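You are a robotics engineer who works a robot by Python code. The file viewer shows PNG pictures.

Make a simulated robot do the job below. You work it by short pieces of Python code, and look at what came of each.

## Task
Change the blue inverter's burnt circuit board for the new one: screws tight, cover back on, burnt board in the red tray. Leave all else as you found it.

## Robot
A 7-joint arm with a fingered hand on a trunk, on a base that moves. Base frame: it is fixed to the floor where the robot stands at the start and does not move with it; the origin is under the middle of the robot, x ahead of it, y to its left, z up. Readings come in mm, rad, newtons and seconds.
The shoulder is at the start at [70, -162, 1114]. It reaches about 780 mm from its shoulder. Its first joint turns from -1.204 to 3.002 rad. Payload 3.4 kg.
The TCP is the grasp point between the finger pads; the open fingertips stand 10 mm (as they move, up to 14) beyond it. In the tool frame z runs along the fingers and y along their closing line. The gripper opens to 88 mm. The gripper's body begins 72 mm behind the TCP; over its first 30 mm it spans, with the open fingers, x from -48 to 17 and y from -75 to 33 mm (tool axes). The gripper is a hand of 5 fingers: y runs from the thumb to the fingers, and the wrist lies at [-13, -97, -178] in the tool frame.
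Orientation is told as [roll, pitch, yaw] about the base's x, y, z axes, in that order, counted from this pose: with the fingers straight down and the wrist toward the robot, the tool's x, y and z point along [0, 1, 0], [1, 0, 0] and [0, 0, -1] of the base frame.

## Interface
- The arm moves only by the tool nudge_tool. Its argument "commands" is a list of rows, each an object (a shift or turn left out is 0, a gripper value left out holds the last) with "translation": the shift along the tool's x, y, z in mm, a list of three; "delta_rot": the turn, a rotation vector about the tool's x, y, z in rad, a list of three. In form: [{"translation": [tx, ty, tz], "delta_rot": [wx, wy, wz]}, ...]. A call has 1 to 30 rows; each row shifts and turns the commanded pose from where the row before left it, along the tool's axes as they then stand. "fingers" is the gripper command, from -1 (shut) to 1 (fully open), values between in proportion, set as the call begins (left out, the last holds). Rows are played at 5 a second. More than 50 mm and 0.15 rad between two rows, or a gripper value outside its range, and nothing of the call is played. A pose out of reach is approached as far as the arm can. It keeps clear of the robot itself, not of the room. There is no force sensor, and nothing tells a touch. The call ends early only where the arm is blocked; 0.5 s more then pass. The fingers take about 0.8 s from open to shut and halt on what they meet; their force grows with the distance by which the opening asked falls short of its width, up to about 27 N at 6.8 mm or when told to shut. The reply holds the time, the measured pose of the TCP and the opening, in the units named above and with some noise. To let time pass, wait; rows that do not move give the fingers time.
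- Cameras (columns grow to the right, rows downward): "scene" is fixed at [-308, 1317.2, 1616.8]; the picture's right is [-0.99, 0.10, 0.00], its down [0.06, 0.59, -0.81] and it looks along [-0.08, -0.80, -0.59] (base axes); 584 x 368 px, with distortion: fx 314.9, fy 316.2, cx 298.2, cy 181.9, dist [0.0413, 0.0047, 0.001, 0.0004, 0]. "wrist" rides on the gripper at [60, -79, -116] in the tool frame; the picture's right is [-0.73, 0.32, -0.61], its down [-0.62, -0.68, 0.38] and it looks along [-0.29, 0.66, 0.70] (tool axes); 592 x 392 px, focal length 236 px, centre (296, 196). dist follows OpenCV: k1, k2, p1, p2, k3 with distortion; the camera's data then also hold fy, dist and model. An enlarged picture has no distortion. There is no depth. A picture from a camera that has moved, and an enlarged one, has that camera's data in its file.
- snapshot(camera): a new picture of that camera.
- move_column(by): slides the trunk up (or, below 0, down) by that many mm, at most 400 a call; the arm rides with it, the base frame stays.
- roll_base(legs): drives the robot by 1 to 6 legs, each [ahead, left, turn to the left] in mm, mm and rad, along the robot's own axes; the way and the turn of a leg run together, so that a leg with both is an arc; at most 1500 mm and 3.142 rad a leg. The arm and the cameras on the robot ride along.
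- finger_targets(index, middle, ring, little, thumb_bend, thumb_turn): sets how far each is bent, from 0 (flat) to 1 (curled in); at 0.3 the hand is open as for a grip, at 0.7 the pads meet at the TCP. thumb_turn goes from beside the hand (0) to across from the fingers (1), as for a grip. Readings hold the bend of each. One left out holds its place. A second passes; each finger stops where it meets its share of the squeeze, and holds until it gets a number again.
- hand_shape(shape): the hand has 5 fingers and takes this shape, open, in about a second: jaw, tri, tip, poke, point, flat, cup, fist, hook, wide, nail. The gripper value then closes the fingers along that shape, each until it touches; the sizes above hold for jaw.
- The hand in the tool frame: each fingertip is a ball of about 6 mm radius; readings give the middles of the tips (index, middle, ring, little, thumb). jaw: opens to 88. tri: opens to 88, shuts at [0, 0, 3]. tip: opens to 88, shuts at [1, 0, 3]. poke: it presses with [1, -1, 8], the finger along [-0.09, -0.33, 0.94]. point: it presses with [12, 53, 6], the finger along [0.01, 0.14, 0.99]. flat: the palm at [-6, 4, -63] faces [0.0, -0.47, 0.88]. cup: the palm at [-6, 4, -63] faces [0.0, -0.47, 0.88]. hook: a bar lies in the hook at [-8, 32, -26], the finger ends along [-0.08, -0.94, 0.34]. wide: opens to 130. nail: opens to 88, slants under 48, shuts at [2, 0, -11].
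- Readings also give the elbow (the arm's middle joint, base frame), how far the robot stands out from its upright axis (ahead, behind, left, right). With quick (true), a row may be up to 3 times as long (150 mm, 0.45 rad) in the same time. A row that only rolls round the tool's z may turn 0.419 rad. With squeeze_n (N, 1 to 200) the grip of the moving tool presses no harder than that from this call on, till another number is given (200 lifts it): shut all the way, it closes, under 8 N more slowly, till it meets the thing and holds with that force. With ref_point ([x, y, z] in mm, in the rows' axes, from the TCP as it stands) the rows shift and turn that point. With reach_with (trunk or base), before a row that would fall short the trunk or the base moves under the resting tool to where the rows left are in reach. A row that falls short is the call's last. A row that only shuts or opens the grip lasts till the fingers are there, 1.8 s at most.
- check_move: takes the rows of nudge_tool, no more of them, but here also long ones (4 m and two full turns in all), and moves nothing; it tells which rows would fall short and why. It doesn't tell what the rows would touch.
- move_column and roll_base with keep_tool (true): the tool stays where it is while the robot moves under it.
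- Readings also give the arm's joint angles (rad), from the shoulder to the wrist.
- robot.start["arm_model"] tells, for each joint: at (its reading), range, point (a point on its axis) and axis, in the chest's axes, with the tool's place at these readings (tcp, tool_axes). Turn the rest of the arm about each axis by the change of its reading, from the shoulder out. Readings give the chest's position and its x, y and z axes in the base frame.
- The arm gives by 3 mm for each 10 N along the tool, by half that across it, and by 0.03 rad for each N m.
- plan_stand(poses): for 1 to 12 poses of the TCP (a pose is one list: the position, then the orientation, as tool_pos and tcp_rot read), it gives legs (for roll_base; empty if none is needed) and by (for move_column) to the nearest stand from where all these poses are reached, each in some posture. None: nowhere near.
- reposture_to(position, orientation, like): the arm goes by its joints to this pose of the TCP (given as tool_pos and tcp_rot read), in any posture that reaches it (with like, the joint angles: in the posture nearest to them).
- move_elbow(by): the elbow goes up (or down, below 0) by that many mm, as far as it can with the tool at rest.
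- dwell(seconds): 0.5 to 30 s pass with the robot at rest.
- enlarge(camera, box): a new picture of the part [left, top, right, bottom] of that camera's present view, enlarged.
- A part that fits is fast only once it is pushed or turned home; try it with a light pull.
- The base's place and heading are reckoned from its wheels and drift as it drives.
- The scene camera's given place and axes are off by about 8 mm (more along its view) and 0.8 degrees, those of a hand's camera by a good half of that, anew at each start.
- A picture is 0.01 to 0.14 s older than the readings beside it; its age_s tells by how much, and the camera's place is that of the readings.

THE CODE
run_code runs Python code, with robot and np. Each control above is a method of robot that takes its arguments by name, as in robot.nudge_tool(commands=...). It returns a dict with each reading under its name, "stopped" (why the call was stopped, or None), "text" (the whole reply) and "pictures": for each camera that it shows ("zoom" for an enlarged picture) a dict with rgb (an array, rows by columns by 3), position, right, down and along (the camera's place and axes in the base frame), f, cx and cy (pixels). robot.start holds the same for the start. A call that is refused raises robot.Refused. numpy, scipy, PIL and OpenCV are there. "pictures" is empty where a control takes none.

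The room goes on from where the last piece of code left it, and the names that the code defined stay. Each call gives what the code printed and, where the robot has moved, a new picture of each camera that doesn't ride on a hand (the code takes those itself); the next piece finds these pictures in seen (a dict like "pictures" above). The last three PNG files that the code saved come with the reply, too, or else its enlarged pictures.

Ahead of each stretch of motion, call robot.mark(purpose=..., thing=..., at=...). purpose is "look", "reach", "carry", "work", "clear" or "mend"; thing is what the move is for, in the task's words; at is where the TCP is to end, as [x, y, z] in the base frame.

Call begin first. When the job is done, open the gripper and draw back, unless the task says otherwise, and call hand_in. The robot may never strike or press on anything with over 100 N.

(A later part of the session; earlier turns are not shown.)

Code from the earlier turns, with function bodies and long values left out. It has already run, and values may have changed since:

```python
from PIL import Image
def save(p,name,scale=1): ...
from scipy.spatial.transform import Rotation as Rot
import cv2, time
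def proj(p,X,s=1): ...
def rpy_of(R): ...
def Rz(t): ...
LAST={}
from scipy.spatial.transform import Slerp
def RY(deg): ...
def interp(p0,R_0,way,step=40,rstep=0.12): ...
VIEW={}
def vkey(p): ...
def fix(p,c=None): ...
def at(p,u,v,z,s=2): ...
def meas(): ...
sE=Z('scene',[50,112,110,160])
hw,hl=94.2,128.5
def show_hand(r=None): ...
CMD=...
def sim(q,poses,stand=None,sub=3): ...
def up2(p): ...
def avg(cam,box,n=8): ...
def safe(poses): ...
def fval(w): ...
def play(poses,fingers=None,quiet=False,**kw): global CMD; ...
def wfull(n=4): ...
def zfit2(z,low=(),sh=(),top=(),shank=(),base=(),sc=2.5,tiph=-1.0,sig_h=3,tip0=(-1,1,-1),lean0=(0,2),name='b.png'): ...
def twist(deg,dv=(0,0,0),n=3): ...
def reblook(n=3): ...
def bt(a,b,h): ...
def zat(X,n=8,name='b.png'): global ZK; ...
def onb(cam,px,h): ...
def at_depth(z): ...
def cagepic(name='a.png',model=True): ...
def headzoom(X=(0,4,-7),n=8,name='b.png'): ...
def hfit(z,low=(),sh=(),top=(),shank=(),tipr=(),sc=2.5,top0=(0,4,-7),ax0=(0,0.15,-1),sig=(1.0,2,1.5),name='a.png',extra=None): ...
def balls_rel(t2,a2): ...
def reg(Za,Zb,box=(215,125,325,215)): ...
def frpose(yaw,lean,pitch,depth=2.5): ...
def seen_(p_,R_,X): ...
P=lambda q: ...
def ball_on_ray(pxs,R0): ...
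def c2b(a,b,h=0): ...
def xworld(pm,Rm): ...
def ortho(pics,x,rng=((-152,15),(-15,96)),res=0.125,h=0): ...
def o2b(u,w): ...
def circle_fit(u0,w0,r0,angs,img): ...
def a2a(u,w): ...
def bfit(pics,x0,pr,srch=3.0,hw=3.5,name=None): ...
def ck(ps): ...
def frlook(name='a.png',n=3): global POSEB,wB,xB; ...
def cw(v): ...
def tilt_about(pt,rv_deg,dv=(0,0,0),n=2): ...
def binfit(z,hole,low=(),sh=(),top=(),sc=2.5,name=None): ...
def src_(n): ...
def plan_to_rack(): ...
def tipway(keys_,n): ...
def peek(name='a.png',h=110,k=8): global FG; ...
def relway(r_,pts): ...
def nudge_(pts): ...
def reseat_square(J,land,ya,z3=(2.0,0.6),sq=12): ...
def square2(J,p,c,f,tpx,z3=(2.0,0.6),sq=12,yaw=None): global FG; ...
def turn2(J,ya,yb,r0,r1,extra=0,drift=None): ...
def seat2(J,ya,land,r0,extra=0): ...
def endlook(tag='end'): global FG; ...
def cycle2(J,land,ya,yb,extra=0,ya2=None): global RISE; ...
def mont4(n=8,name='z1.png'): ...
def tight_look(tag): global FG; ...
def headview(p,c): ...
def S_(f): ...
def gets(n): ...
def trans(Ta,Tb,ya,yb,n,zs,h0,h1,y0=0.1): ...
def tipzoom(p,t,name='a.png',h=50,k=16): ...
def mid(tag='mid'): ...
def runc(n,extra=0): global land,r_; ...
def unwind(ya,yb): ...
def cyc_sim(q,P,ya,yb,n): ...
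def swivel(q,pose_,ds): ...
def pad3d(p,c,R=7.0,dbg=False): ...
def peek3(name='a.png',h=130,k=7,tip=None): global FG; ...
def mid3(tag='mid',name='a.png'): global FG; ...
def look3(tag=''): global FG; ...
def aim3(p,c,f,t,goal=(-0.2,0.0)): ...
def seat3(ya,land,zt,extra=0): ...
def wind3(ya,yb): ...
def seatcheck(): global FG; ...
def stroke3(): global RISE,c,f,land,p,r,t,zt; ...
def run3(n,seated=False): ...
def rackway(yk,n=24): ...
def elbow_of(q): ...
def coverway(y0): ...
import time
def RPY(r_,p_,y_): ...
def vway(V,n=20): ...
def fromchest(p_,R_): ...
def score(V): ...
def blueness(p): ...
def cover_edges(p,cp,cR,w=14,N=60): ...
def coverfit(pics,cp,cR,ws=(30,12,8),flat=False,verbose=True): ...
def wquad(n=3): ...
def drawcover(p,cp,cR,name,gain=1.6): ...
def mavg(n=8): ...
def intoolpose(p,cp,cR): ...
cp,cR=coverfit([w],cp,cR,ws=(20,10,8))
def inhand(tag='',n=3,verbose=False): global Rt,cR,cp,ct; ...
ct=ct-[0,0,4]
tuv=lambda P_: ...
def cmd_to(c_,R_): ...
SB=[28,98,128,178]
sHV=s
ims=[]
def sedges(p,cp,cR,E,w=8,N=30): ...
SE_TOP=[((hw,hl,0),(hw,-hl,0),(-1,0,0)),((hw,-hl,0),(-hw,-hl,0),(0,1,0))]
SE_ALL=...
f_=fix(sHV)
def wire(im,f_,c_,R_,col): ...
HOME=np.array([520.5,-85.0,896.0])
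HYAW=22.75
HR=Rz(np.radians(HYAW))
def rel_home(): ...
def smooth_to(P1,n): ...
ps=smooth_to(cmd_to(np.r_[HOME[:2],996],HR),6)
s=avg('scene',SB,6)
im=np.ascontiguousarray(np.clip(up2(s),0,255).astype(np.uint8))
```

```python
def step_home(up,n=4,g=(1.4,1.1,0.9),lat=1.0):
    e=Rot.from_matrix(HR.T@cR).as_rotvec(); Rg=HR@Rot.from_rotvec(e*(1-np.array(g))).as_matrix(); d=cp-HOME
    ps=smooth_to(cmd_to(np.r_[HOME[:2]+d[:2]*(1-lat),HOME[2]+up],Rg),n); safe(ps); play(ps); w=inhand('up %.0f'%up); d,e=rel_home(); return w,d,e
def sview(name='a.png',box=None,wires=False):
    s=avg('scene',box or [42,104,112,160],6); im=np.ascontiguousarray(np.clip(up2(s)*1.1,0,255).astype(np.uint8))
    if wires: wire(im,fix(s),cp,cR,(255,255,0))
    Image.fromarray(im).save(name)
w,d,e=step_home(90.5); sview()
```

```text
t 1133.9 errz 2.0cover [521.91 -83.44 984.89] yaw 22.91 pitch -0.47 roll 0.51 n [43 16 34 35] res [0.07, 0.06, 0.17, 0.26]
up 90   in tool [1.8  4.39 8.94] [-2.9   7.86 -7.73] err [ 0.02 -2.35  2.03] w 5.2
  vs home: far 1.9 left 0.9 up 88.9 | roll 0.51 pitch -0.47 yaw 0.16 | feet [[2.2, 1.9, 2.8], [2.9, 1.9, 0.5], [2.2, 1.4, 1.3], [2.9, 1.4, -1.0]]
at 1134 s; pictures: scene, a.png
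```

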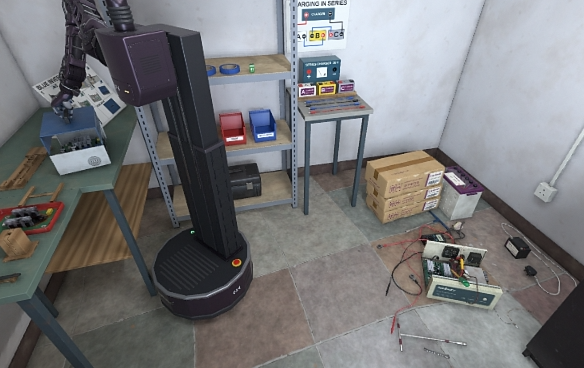

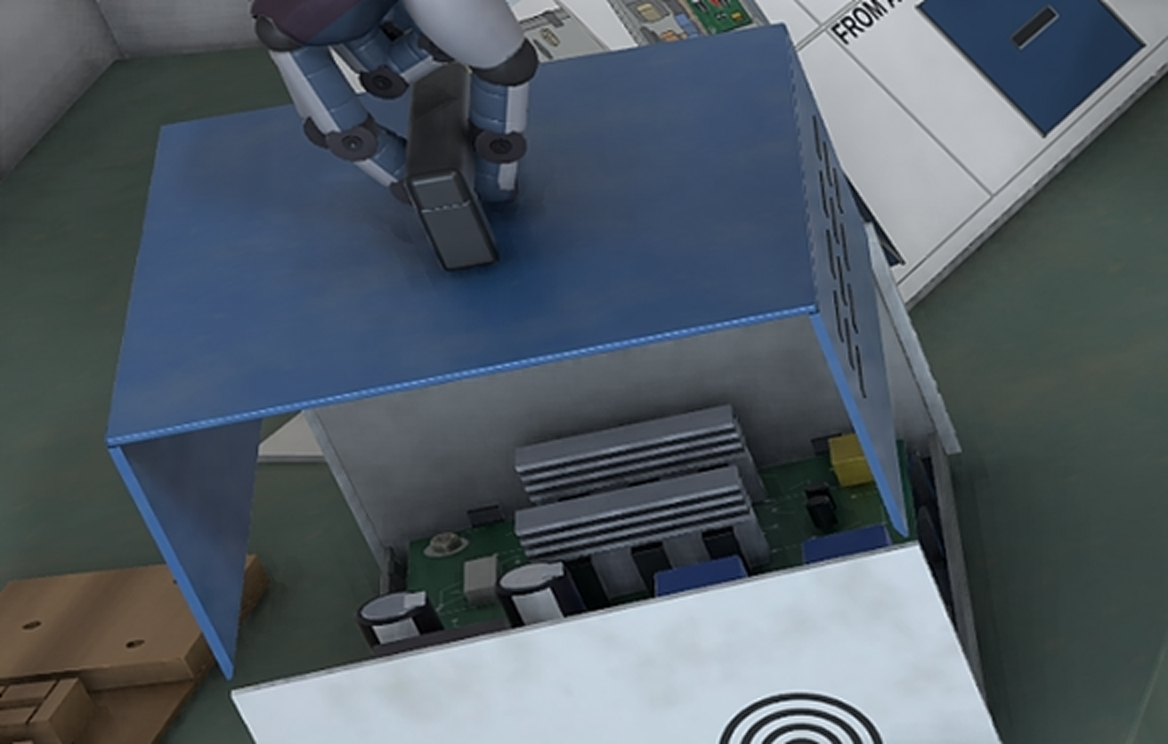

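```python
w,d,e=step_home(73,n=5,g=(1.2,1.0,0.5),lat=0.6); sview(); show_hand()
```

```text
t 1135.3 errz 4.3cover [523.95 -87.97 973.1 ] yaw 23.05 pitch 0.06 roll 3.78 n [42 15 25 36] res [0.08, 0.06, 0.41, 0.22]
up 73   in tool [1.78 4.8  8.57] [-2.43 12.05 -8.33] err [ 1.23 -5.54  4.29] w 4.6
  vs home: far 2.0 left -4.1 up 77.1 | roll 3.78 pitch 0.07 yaw 0.30 | feet [[1.3, 1.5, -2.4], [2.6, 2.1, -19.3], [1.3, 0.6, -2.2], [2.6, 1.1, -19.1]]
 bend [0.71, 0.71, 1.0, 1.0, 0.69, 1.0] tips [[5.6, 4.1, 1.4], [-8.7, 3.4, 0.5], [-20.6, -4.4, -55.0], [-30.4, -4.8, -58.4], [-1.4, -4.6, 0.7]] w 4.6
at 1135 s; pictures: scene, a.png
```

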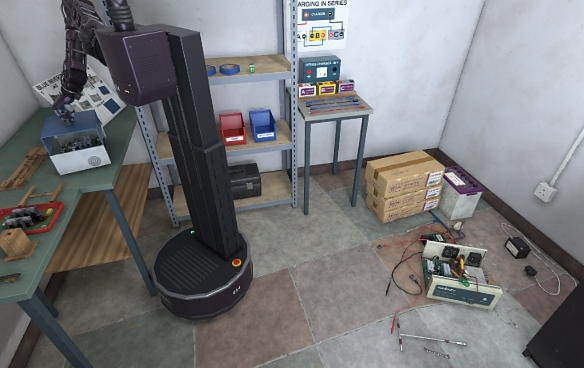

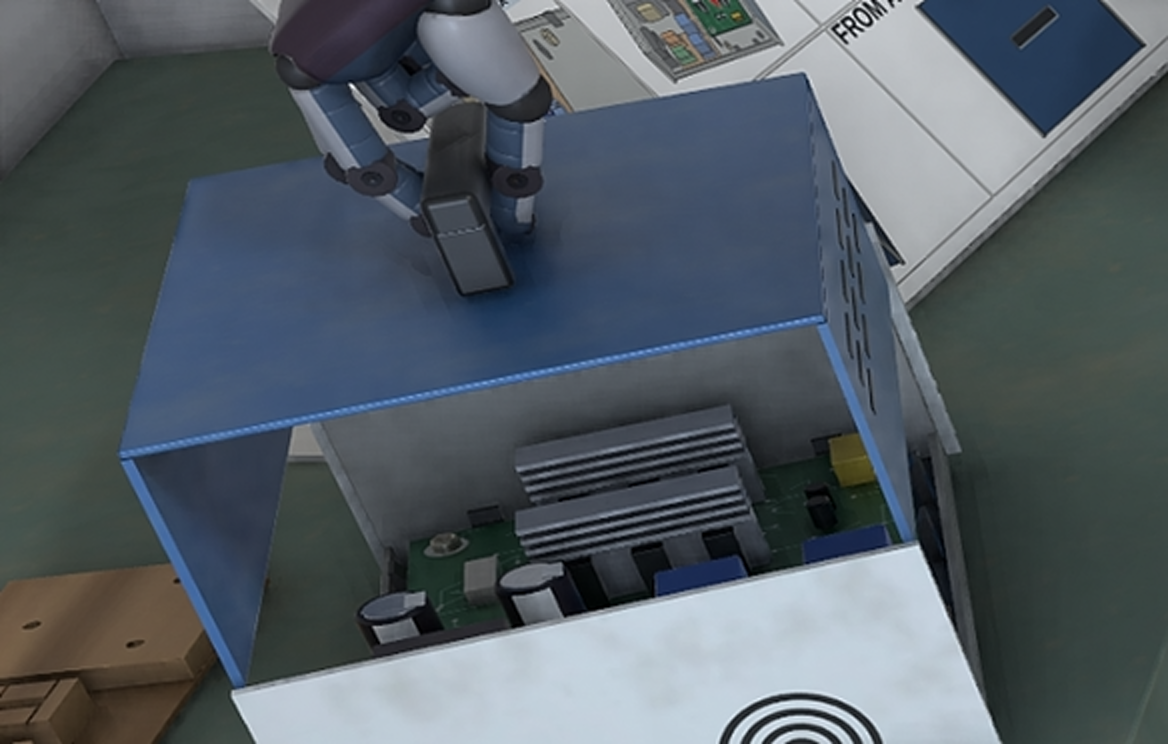

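```python
HOME=HOME+HR@np.array([1.3,-0.9,0])
EFREE=np.array([-0.3,-2.8,1.6])
def cmd_free(c_,R_):
    dR=R_@cR.T; RT=dR@meas()[1]; return c_-RT@ct-EFREE,dR@CMD[1]
robot.mark(purpose='mend',thing='cover',at=[float(x) for x in cmd_free(HOME+[0,0,85],HR)[0]])
P1=cmd_free(HOME+[0,0,85.5],HR@Rot.from_euler('x',0.6,degrees=True).as_matrix()); print(P1[0]-CMD[0],np.degrees(rpy_of(P1[1])))
ps=smooth_to(P1,5); safe(ps); play(ps); w=inhand('relevel'); d,e=rel_home(); sview(); show_hand()
```

```text
[ 2.3  -1.34 11.18] [-11.57   2.77  14.05]
 t 1136.8 errz 2.0cover [522.64 -85.   981.04] yaw 22.13 pitch -1.51 roll -0.01 n [43 17 33 35] res [0.07, 0.05, 0.12, 0.21]
relevel   in tool [2.15 4.66 8.76] [-4.36 11.29 -7.  ] err [ 0.03 -2.6   2.01] w 4.4
  vs home: far 0.7 left 0.1 up 85.0 | roll -0.02 pitch -1.51 yaw -0.62 | feet [[4.2, -1.0, -0.5], [1.4, -1.0, -0.4], [4.3, 1.1, -5.4], [1.5, 1.1, -5.4]]
 bend [0.71, 0.71, 1.0, 1.0, 0.69, 1.0] tips [[4.3, 4.4, 2.2], [-9.2, 3.1, 0.4], [-20.6, -4.4, -55.0], [-30.4, -4.8, -58.4], [-1.4, -4.6, 0.7]] w 4.4
at 1137 s; pictures: scene, a.png
```

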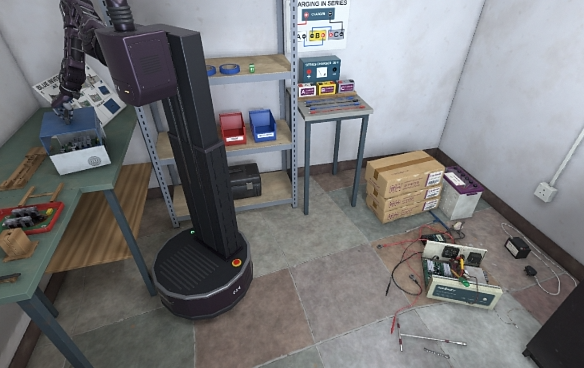

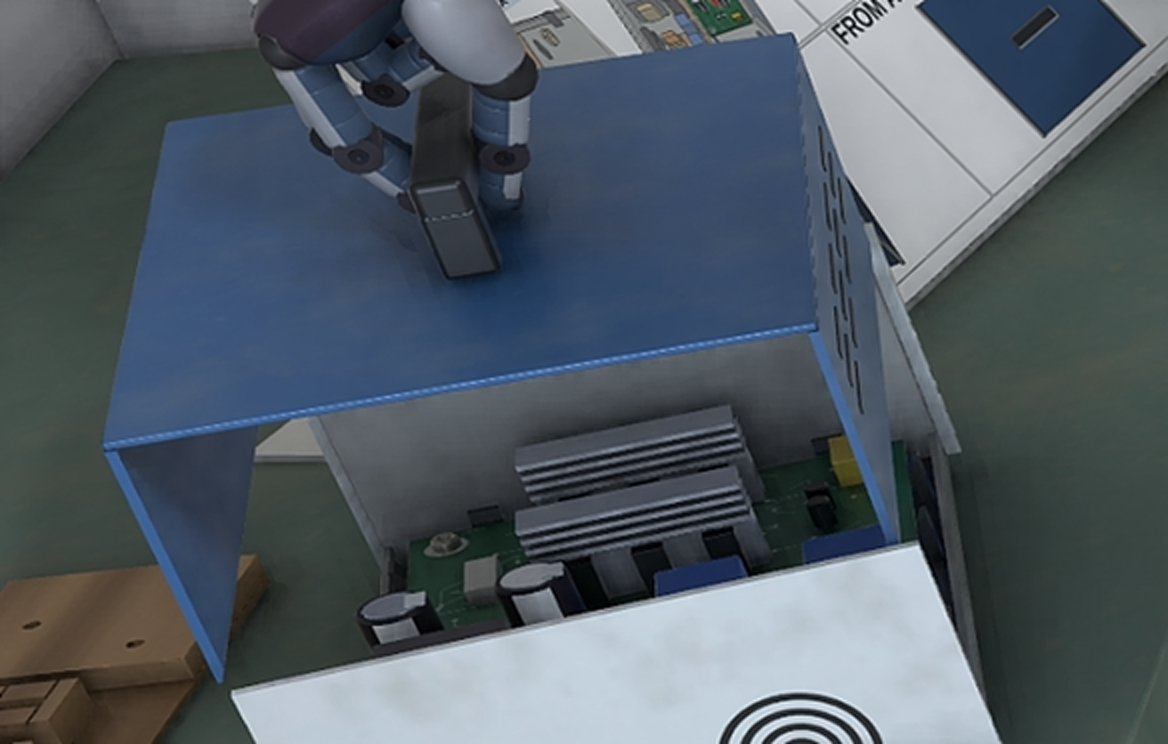

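```python
robot.mark(purpose='carry',thing='cover',at=[float(x) for x in cmd_free(HOME,HR)[0]])
Rg=HR@Rot.from_euler('xyz',[-0.3,0.2,0.0],degrees=True).as_matrix()
ps=smooth_to(cmd_to(HOME+HR@np.array([0.3,0.1,84.5]),Rg),4); safe(ps); play(ps); w=inhand('squared'); d,e=rel_home(); sview()
```

```text
t 1137.9 errz 2.4cover [522.86 -86.75 980.87] yaw 21.63 pitch -1.64 roll -0.23 n [41 20 34 35] res [0.07, 0.07, 0.11, 0.21]
squared   in tool [2.47 5.12 8.7 ] [-5.97 11.78 -5.97] err [-0.47 -3.19  2.42] w 4.0
  vs home: far 0.2 left -1.6 up 84.9 | roll -0.25 pitch -1.64 yaw -1.12 | feet [[5.0, -3.9, -0.9], [-0.0, -3.8, 0.1], [5.1, -0.2, -6.3], [0.1, -0.1, -5.3]]
at 1138 s; pictures: scene, a.png
```

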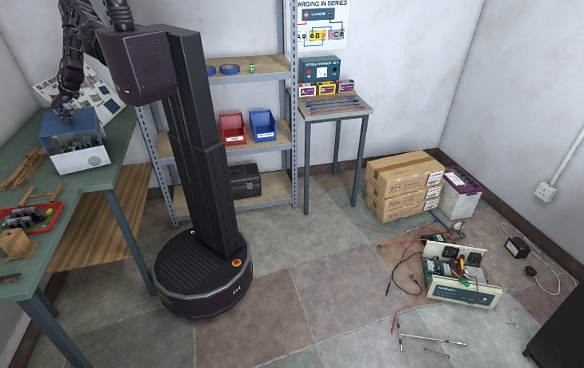

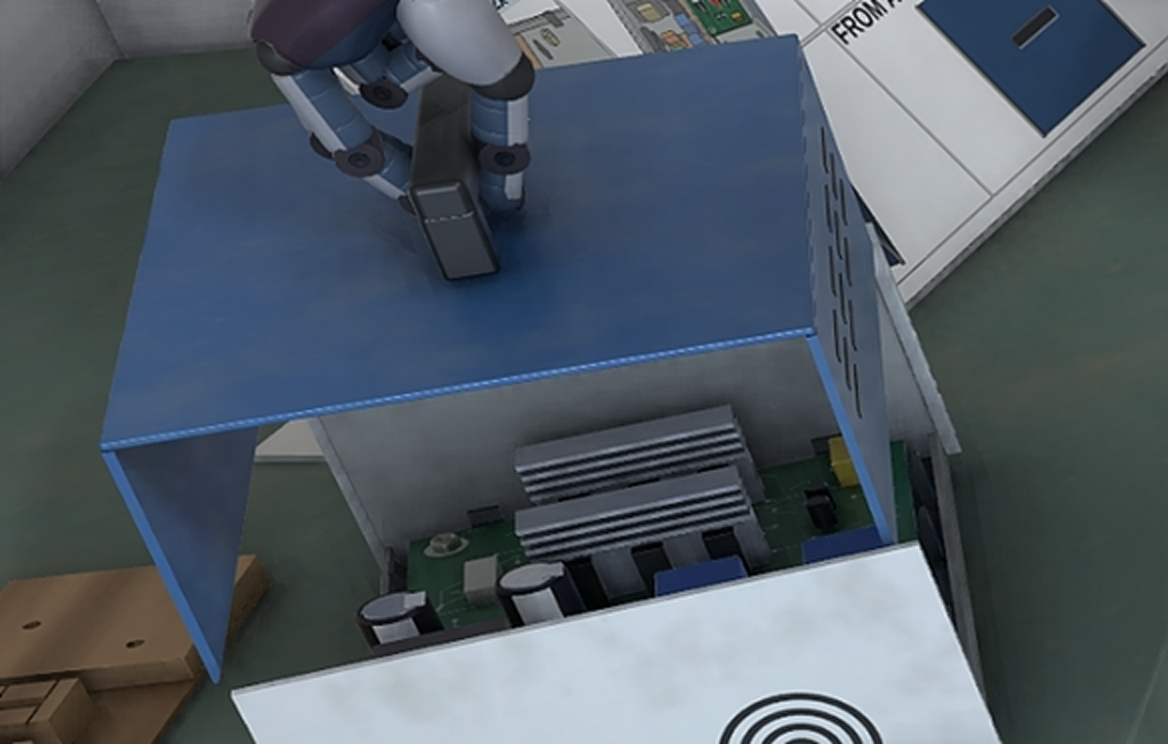

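```python
Rg=HR@Rot.from_euler('xyz',[-0.2,-1.6,0.35],degrees=True).as_matrix()
ps=smooth_to(cmd_to(HOME+HR@np.array([-2.3,0.4,85.3]),Rg),4); safe(ps); play(ps); w=inhand('feet aimed'); d,e=rel_home(); sview()
```

```text
t 1138.8 errz 3.0cover [519.   -85.   982.56] yaw 23.92 pitch -1.10 roll 0.35 n [40 19 34 34] res [0.1, 0.06, 0.17, 0.27]
feet aimed   in tool [2.42 4.97 8.68] [-5.59 12.09 -6.97] err [ 0.16 -2.08  2.99] w 3.9
  vs home: far -2.7 left 1.5 up 86.6 | roll 0.36 pitch -1.10 yaw 1.18 | feet [[-3.8, 3.9, 1.2], [1.5, 4.0, -0.4], [-3.7, 0.1, -2.4], [1.6, 0.1, -4.0]]
at 1139 s; pictures: scene, a.png
```

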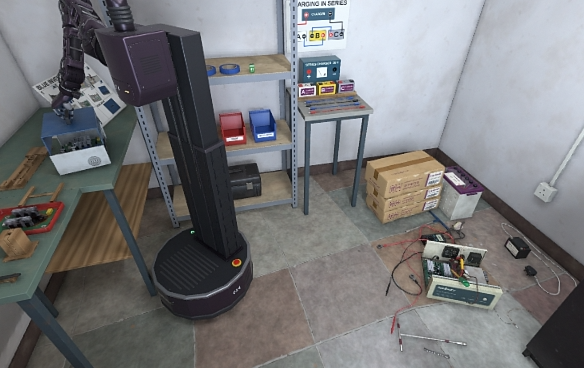

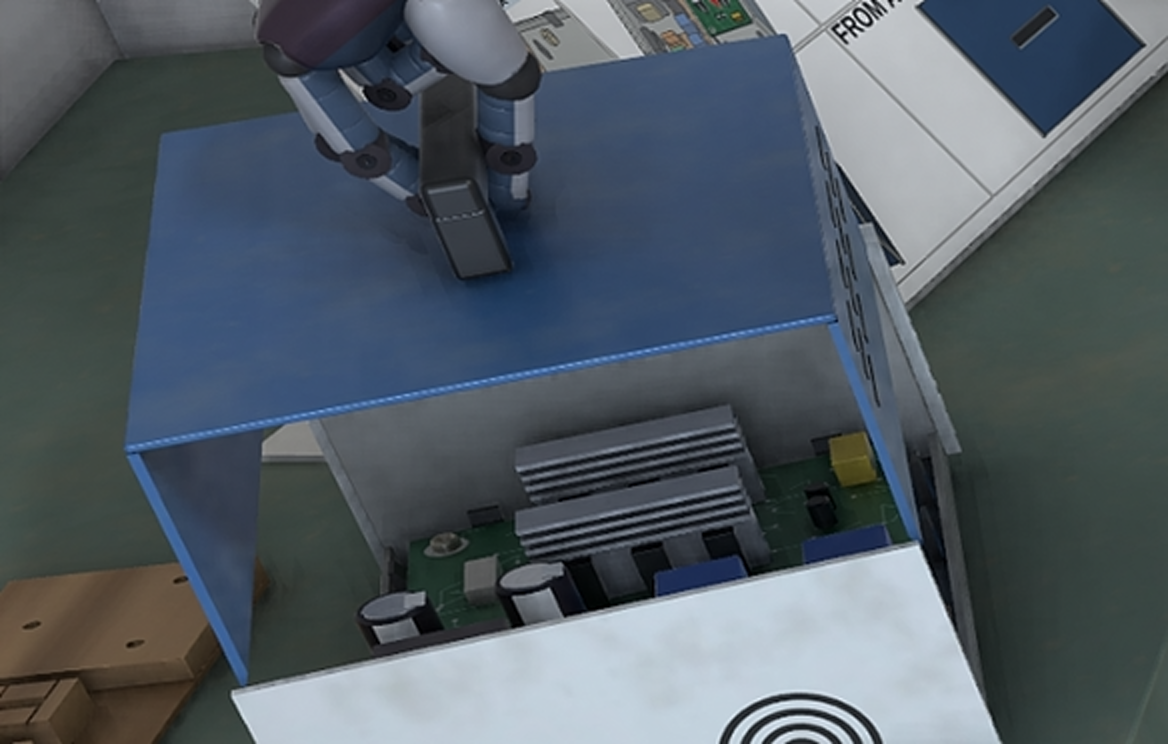

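```python
C0,R_c=CMD[0].copy(),CMD[1].copy(); dv=HR@np.array([0.7,-1.1,0]); R1=Rz(np.radians(-0.8))@R_c
ps=smooth_to((C0+dv,R1),3)+[(C0+dv-[0,0,2],R1),(C0+dv-[0,0,4],R1)]; safe(ps); play(ps); w=inhand('in?'); d,e=rel_home(); sview()
```

```text
t 1140.3 errz 2.4cover [520.94 -85.15 977.09] yaw 23.53 pitch -1.02 roll 0.16 n [38 18 33 34] res [0.1, 0.03, 0.26, 0.25]
in?   in tool [3.51 4.4  8.8 ] [-5.59 11.8  -7.24] err [ 0.89 -1.84  2.39] w 2.9
  vs home: far -1.0 left 0.6 up 81.1 | roll 0.16 pitch -1.02 yaw 0.78 | feet [[-1.3, 2.1, -4.9], [2.2, 2.1, -5.6], [-1.2, -0.5, -8.2], [2.3, -0.4, -8.9]]
at 1140 s; pictures: scene, a.png
```

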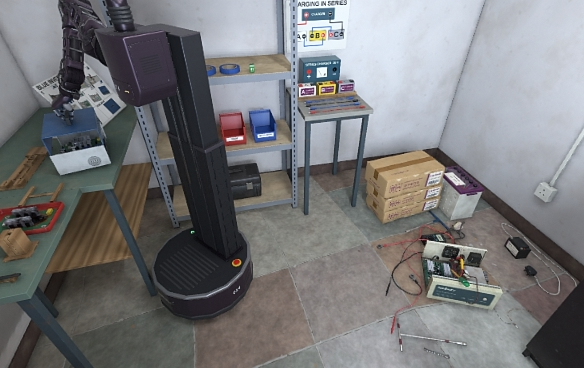

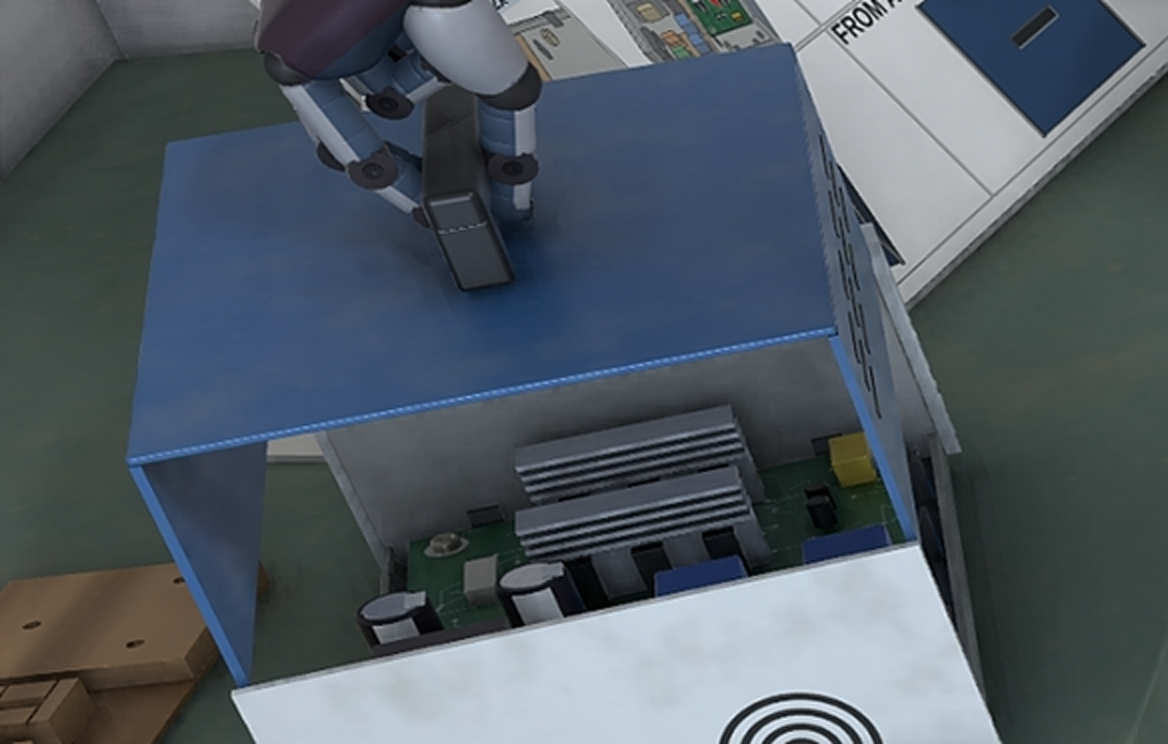

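```python
C0,R_c=CMD[0].copy(),CMD[1].copy(); dv=HR@np.array([0.2,-0.4,0]); R1=Rz(np.radians(-0.3))@R_c
ps=[(C0+dv-[0,0,z_],R1) for z_ in (1.5,4,7,10)]; safe(ps); play(ps); w=inhand('in'); d,e=rel_home(); sview(); show_hand()
```

```text
t 1141.6 errz 2.0cover [521.1  -85.37 967.34] yaw 22.90 pitch -0.84 roll 0.42 n [39 18 32 34] res [0.08, 0.06, 0.23, 0.21]
in   in tool [3.1  4.69 8.72] [-5.07 12.11 -6.74] err [ 0.05 -3.04  1.99] w 3.4
  vs home: far -0.9 left 0.3 up 71.3 | roll 0.42 pitch -0.84 yaw 0.15 | feet [[-0.0, 1.2, -14.3], [0.6, 1.2, -16.2], [-0.0, 0.7, -17.1], [0.7, 0.7, -19.0]]
 bend [0.71, 0.71, 1.0, 1.0, 0.69, 1.0] tips [[7.2, 4.2, 1.9], [-9.2, 3.1, 0.4], [-20.6, -4.4, -55.0], [-30.4, -4.8, -58.4], [0.0, -3.6, 1.2]] w 3.4
at 1142 s; pictures: scene, a.png
```

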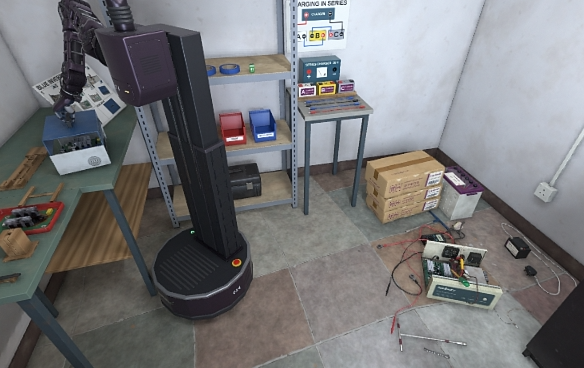

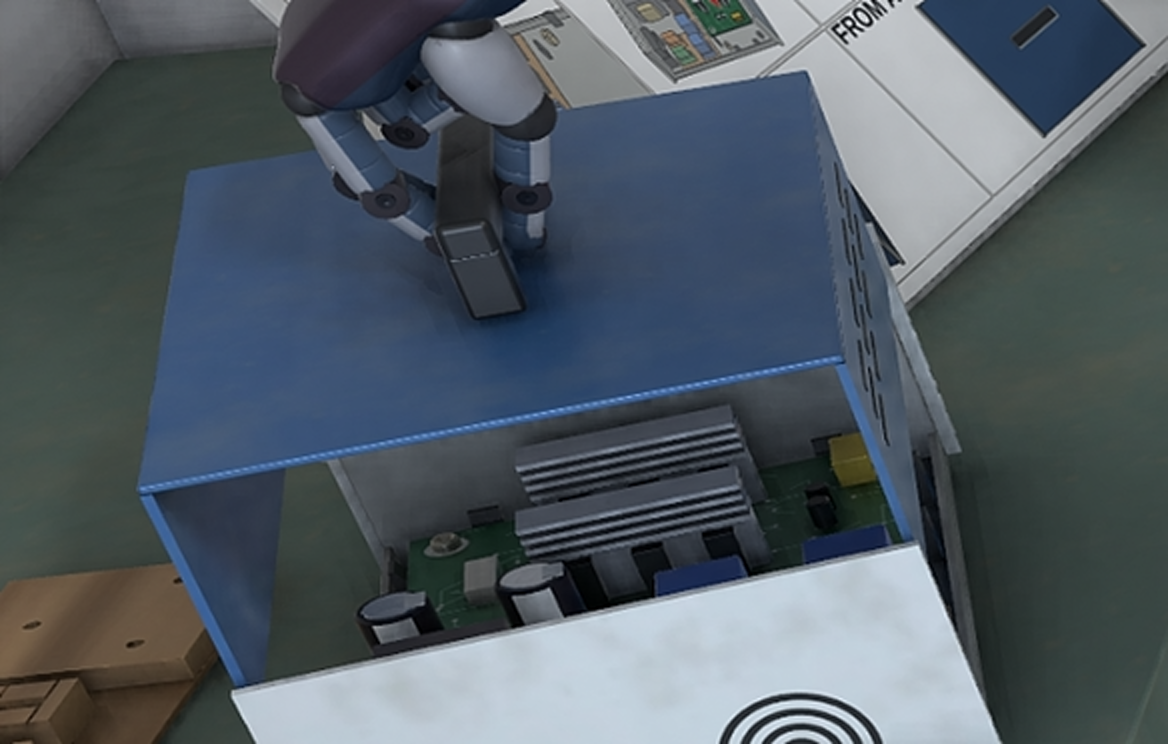

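```python
for dz,dv in ((28,[0.7,0.1,0]),(28,[0,0,0])):
    C0,R_c=CMD[0].copy(),CMD[1].copy(); dv=HR@np.array(dv); u0=d[2]
    ps=[(C0+dv*u-[0,0,dz*u],R_c) for u in (0.12,0.33,0.58,0.83,1)]; safe(ps); play(ps); w=inhand('down'); d,e=rel_home()
    if abs(e[0])>1.3 or abs(e[1])>2.2 or u0-d[2]<dz-3.5: print('CHECK'); break
sview(); show_hand()
```

```text
t 1143.0 errz 2.5cover [522.74 -83.97 939.57] yaw 22.74 pitch -0.49 roll 0.10 n [40 18 27 35] res [0.07, 0.05, 0.18, 0.25]
down   in tool [2.97 4.33 8.53] [-4.82 11.84 -6.74] err [-0.25 -2.31  2.49] w 3.1
  vs home: far 1.2 left 1.0 up 43.6 | roll 0.10 pitch -0.49 yaw -0.01 | feet [[1.9, 1.1, -43.4], [1.8, 1.1, -43.8], [1.9, 1.1, -45.0], [1.8, 1.1, -45.4]]
 t 1144.4 errz 2.3cover [522.26 -83.34 911.95] yaw 23.03 pitch 0.16 roll 0.24 n [39 17 31 34] res [0.06, 0.07, 0.25, 0.35]
down   in tool [3.58 4.2  8.39] [-4.12 11.92 -6.99] err [-0.75 -2.81  2.29] w 3.4
  vs home: far 1.0 left 1.7 up 15.9 | roll 0.24 pitch 0.16 yaw 0.28 | feet [[0.1, 2.5, -71.8], [1.3, 2.5, -72.9], [0.1, 1.6, -71.2], [1.4, 1.6, -72.3]]
 bend [0.71, 0.72, 1.0, 1.0, 0.69, 1.0] tips [[8.4, 3.5, 1.7], [-9.2, 3.1, 0.4], [-20.6, -4.4, -55.0], [-30.4, -4.8, -58.4], [0.4, -4.0, 0.5]] w 3.4
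at 1144 s; pictures: scene, a.png
```

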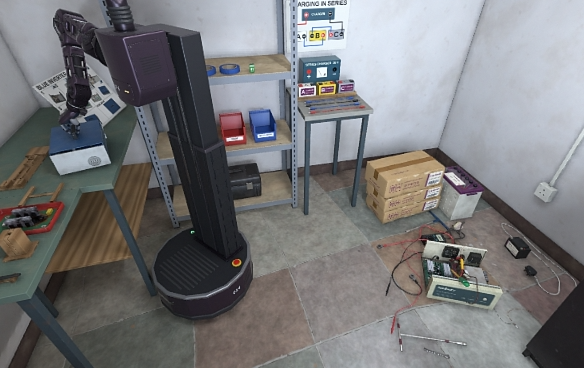

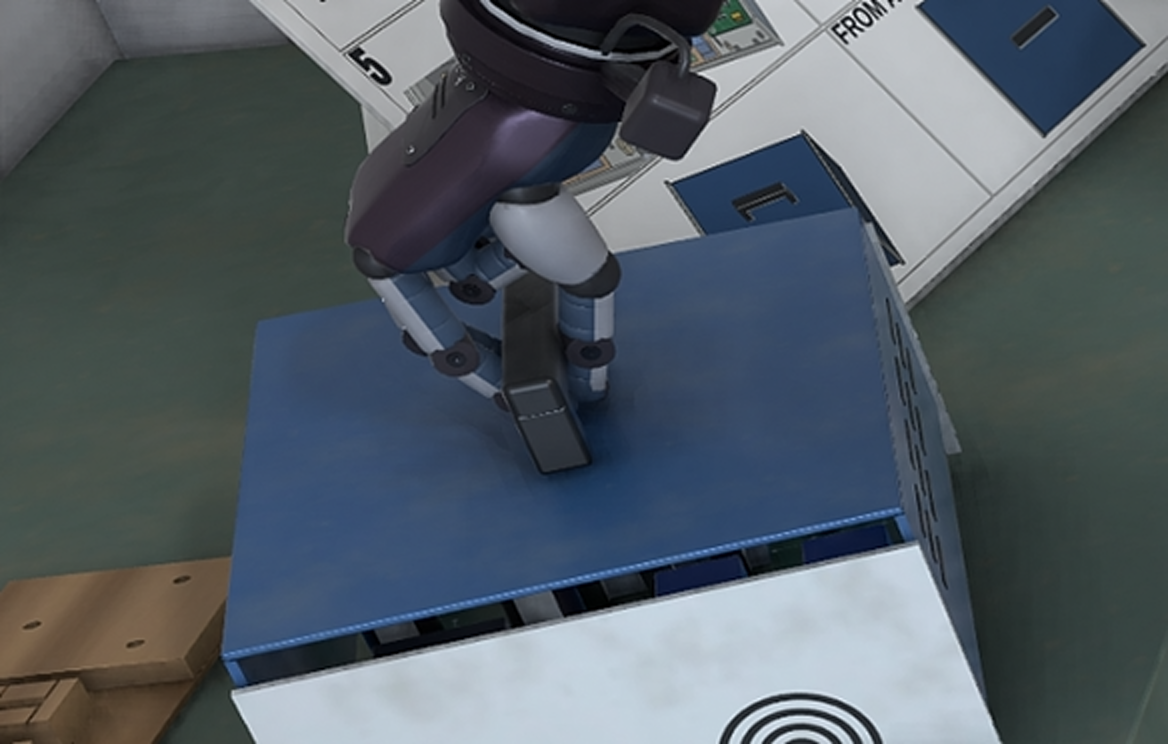

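```python
robot.mark(purpose='work',thing='cover',at=[float(x) for x in CMD[0]-[0,0,25]])
nudge_([(0,-0.2,-3),(0,-0.4,-8),(0,-0.5,-13),(0,-0.5,-17),(0,-0.5,-20)]); w=inhand('set'); d,e=rel_home(); sview('b.png')
e_set=(meas()[0]-CMD[0])[2]
nudge_([(0,0,-3),(0,0,-6),(0,0,-6)]); w=inhand('pressed'); d,e=rel_home(); sview(); show_hand(); save(w,'c.png',2)
```

```text
t 1145.7 errz 5.5cover [522.2  -83.56 895.85] yaw 22.95 pitch 0.07 roll 0.18 n [39 16 36 35] res [0.08, 0.06, 0.09, 0.13]
set   in tool [3.06 3.82 8.22] [-3.9  11.75 -6.99] err [ 1.65 -1.41  5.49] w 3.1
  vs home: far 0.8 left 1.6 up -0.2 | roll 0.18 pitch 0.07 yaw 0.20 | feet [[0.3, 2.2, -87.9], [1.2, 2.2, -88.7], [0.3, 1.5, -87.6], [1.2, 1.5, -88.4]]
 t 1146.6 errz 11.4cover [523.51 -84.14 896.27] yaw 22.88 pitch 0.02 roll 0.17 n [41 14 36 35] res [0.08, 0.03, 0.12, 0.16]
pressed   in tool [2.42 3.3  7.43] [-3.46 11.6  -7.13] err [ 0.55 -1.91 11.39] w 3.9
  vs home: far 1.8 left 0.5 up 0.3 | roll 0.17 pitch 0.02 yaw 0.13 | feet [[1.5, 1.0, -87.4], [2.1, 1.0, -88.2], [1.5, 0.6, -87.3], [2.1, 0.6, -88.1]]
 bend [0.72, 0.72, 1.0, 1.0, 0.69, 1.0] tips [[6.4, 1.9, -0.4], [-9.6, 2.1, 0.0], [-20.6, -4.4, -55.0], [-30.4, -4.8, -58.4], [-0.7, -3.3, 0.4]] w 3.9
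at 1147 s; pictures: scene, b.png, a.png, c.png
```

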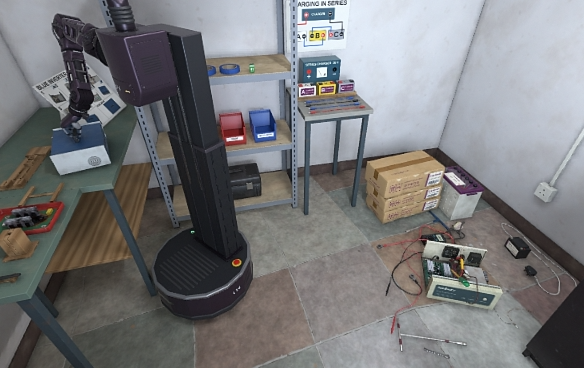

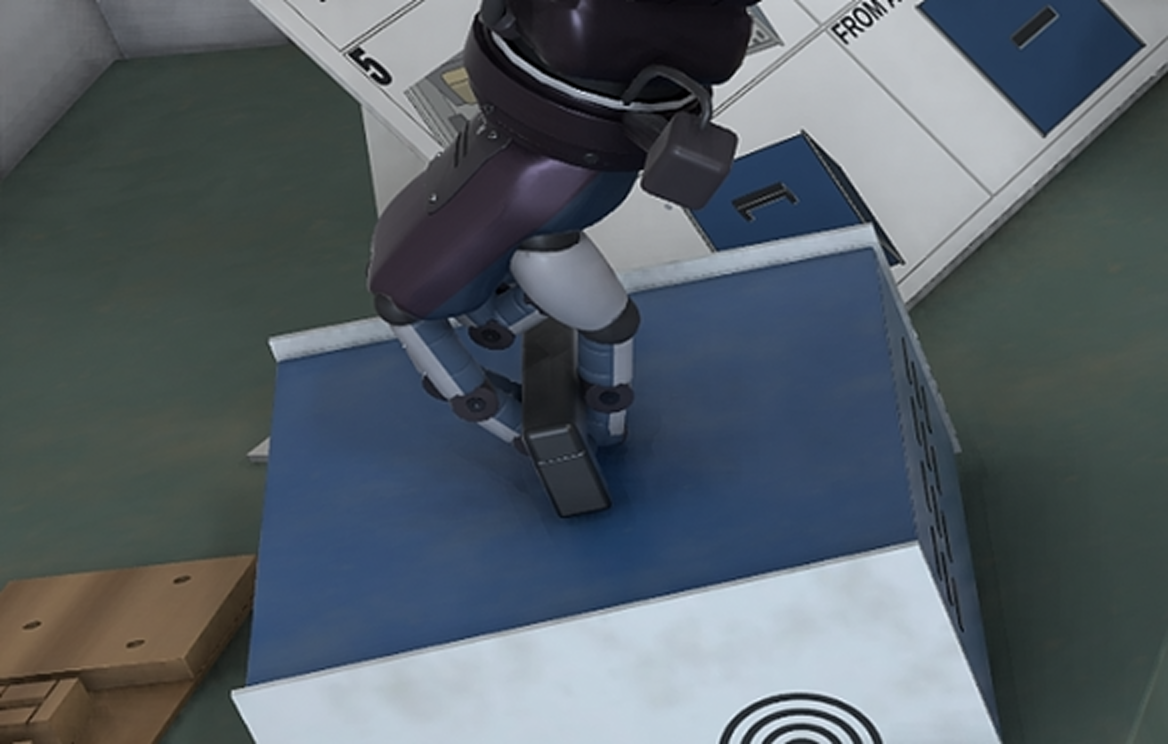

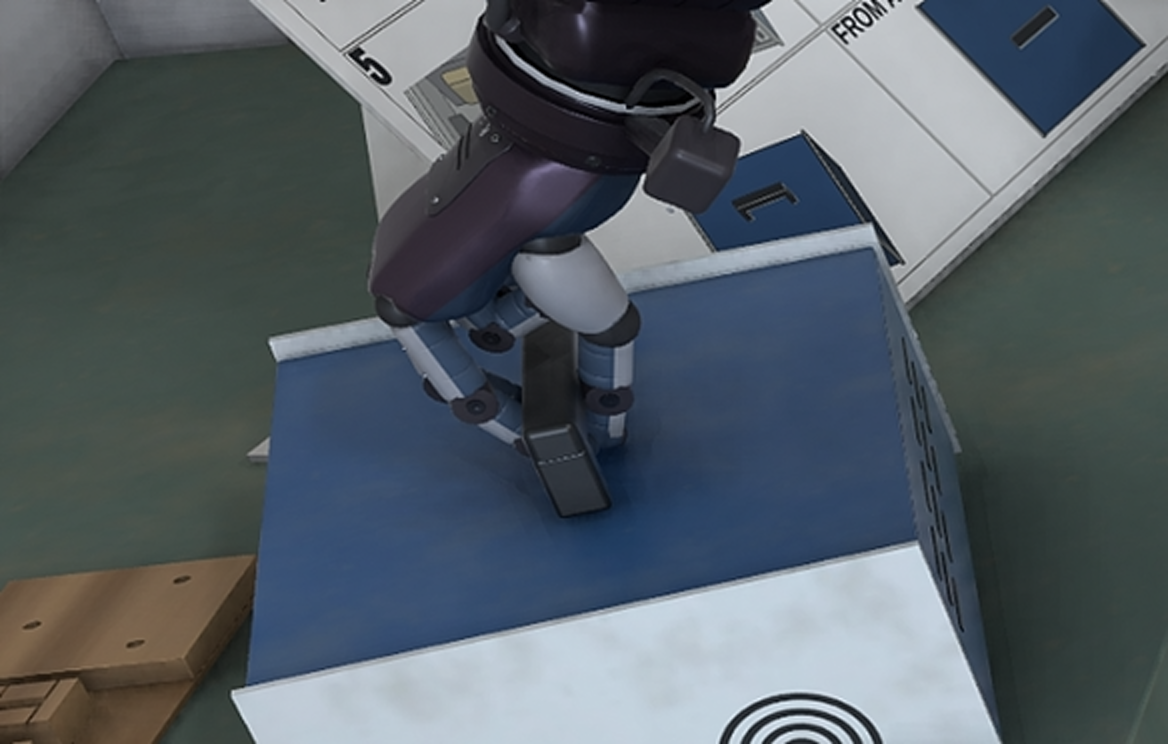

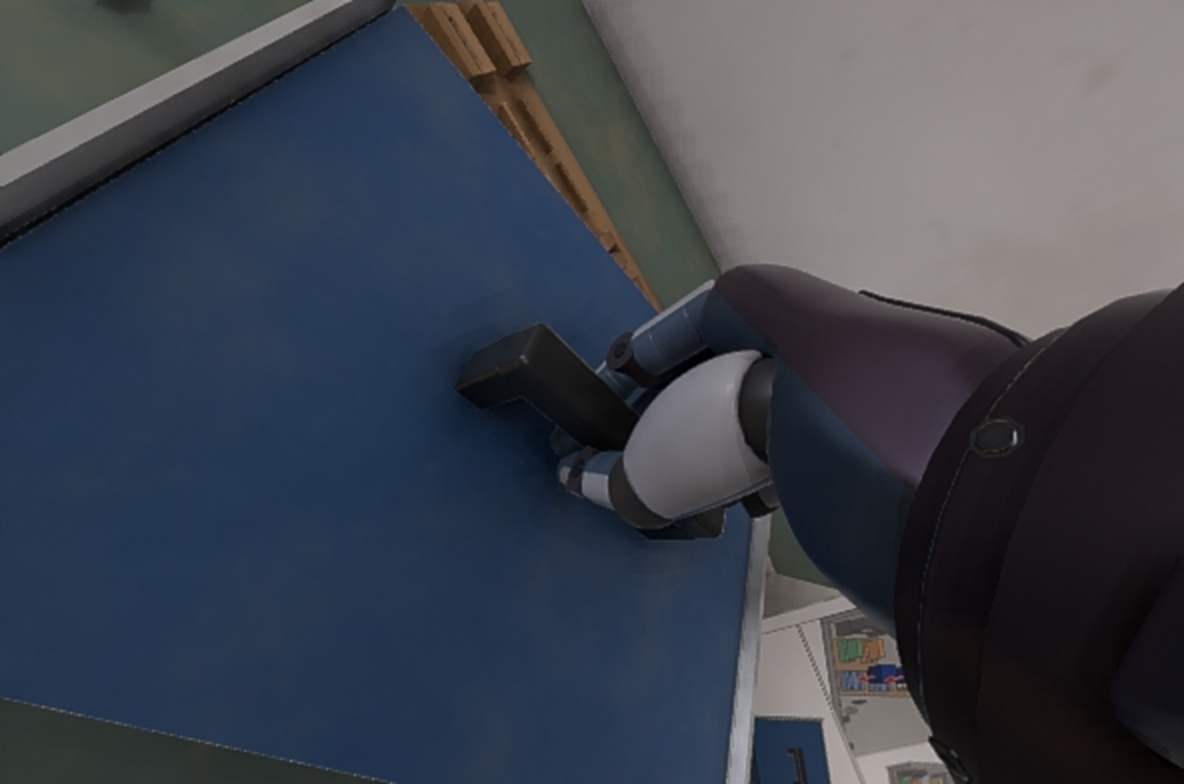

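```python
C0,R_c=CMD[0].copy(),CMD[1].copy(); Rend=RY(16)
endp=np.array([545,-45,1050.])
ps1=[(C0+[0,0,z_],R_c) for z_ in (3.5,6.5)]; ps2=[(C0+[0,0,z_],R_c) for z_ in (7.5,9.5,11.5,16,28,46)]
ps3=interp(*ps2[-1],[(C0+[4,6,85],Slerp([0,1],Rot.from_matrix([R_c,Rend]))(0.4).as_matrix(),22),(endp,Rend,25)])
Q,E=sim(LAST['joint angles'],ps1+ps2+ps3); print(E.max(),np.round(Q[-1],2)); safe(ps1+ps2+ps3)
robot.mark(purpose='clear',thing='cover',at=[float(x) for x in endp])
play(ps1); play(ps2,fingers=fval(48),squeeze_n=200); show_hand()
play(ps3,fingers=1.0); show_hand()
s=avg('scene',[50,112,110,160],8); A_=np.clip(up2(s),0,255); B_=np.clip(up2(sE),0,255)
g=lambda a_: cv2.GaussianBlur(a_.mean(2),(0,0),1)/a_.mean()*110
Image.fromarray(np.clip(np.dstack([g(A_),g(B_),g(B_)]),0,255).astype(np.uint8)).save('a.png'); save(s,'b.png',2)
w=wfull(3); save(w,'c.png',2)
```

```text
3.492769642368661e-05 [ 0.67  2.18 -1.52  2.41  0.26 -0.54  1.77]
 t 1147.2 errz 5.3 t 1149.0 errz 2.9 bend [0.49, 0.48, 0.95, 0.96, 0.49, 1.0] tips [[7.6, 29.9, 3.1], [-6.5, 30.5, 2.3], [-21.3, -6.3, -46.7], [-30.8, -6.6, -52.7], [-0.2, -31.3, 1.8]] w 47.5
 t 1150.7 errz 2.6 bend [0.3, 0.3, 0.95, 0.96, 0.33, 0.97] tips [[7.5, 49.1, 1.7], [-7.1, 49.5, 3.0], [-21.3, -6.3, -46.7], [-30.8, -6.6, -52.7], [-0.2, -49.6, 1.3]] w 87.6
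at 1151 s; pictures: scene, a.png, b.png, c.png
```

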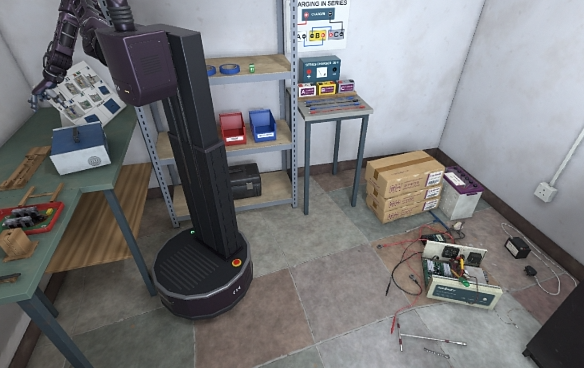

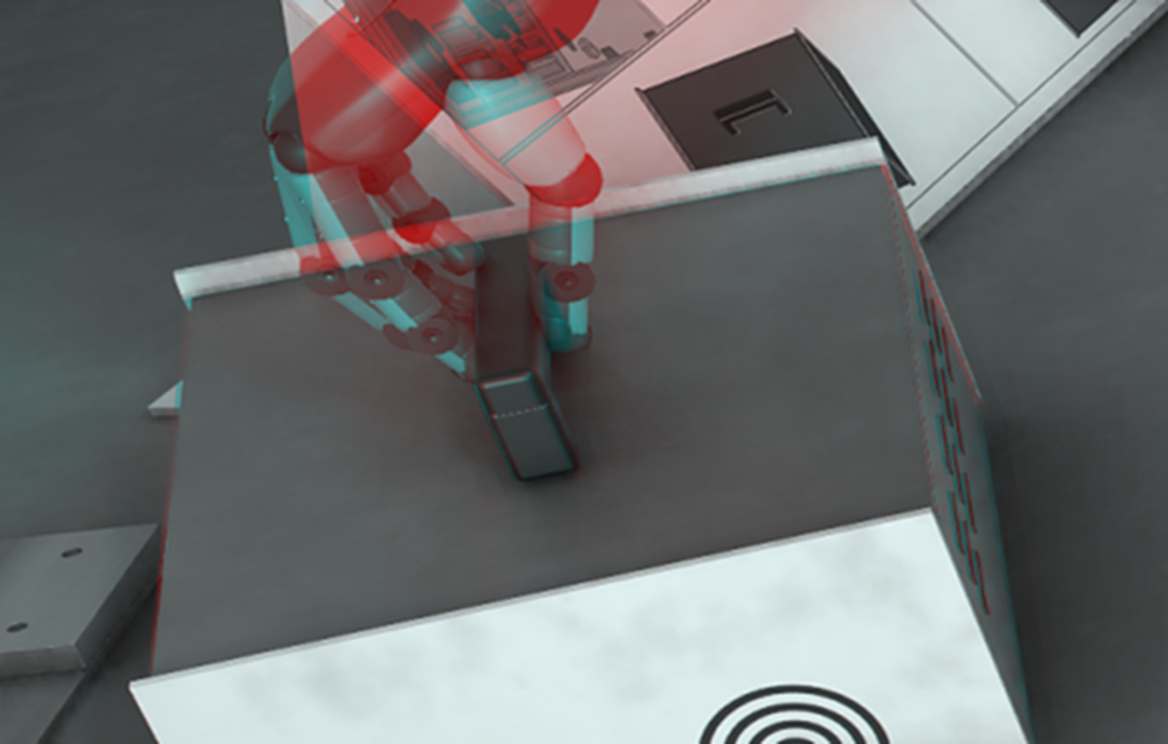

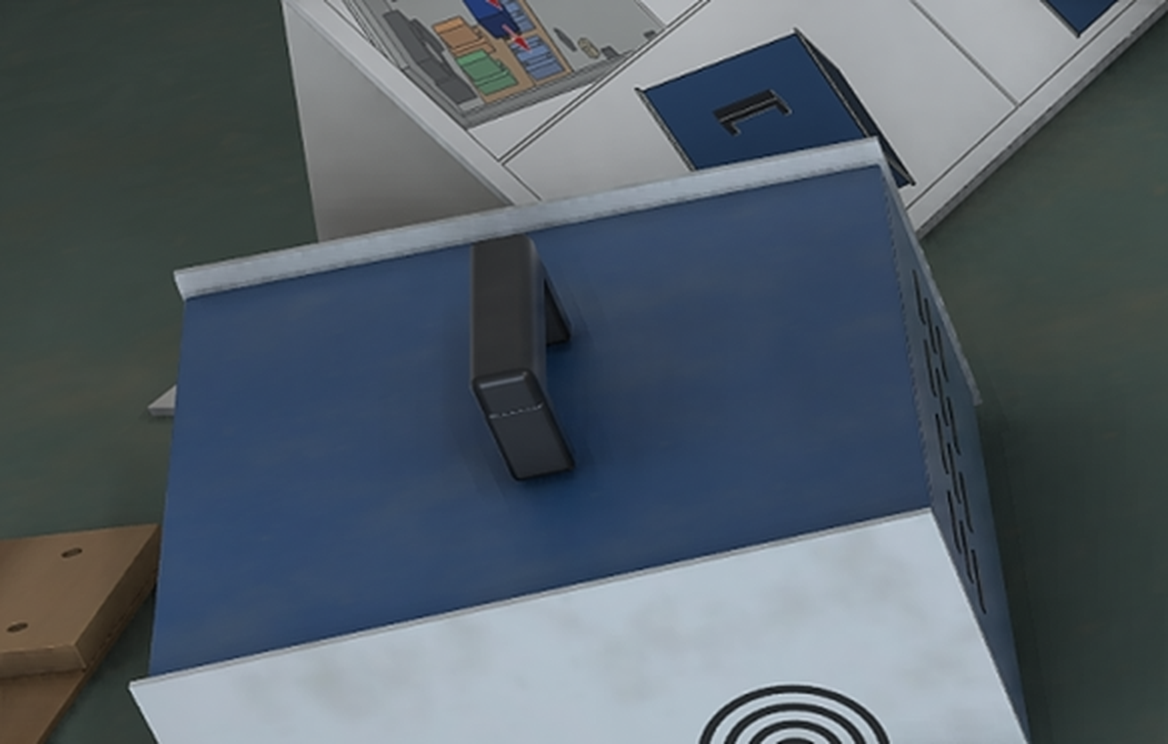

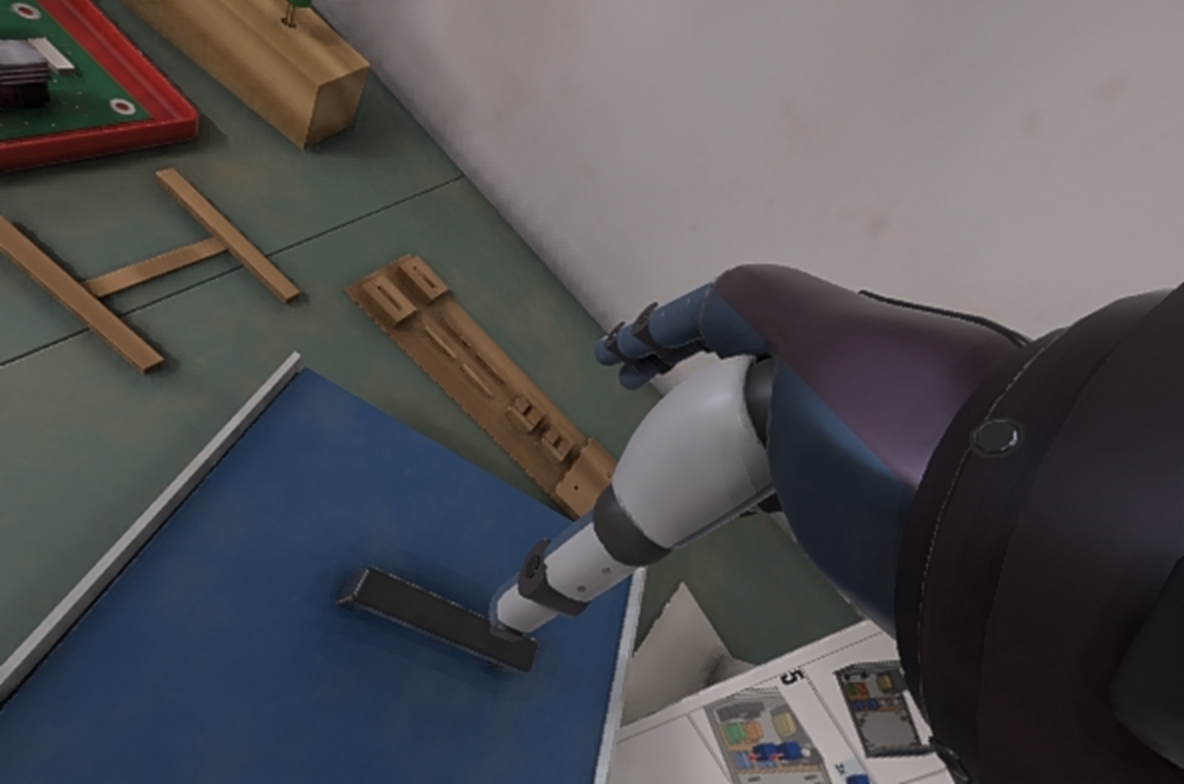

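```python
s0=np.asarray(robot.start['pictures']['scene']['rgb'],np.float32)
s1=np.mean([np.asarray(robot.snapshot(camera='scene')['pictures']['scene']['rgb'],np.float32) for _ in range(4)],0)
both=np.hstack([s0[40:320,0:200],s1[40:320,0:200]]); Image.fromarray(np.clip(cv2.resize(both,None,fx=3.5,fy=3.5,interpolation=cv2.INTER_CUBIC)*1.15,0,255).astype(np.uint8)).save('a.png')
g=lambda a_: cv2.GaussianBlur(a_.mean(2),(0,0),0.6)/a_.mean()*120
Image.fromarray(np.clip(np.dstack([g(s1),g(s0),g(s0)]),0,255).astype(np.uint8)).resize((1168,736),Image.BICUBIC).save('b.png')
save(avg('scene',[0,185,80,250],6),'c.png',2)
```

```text
at 1151 s; pictures: a.png, b.png, c.png
```

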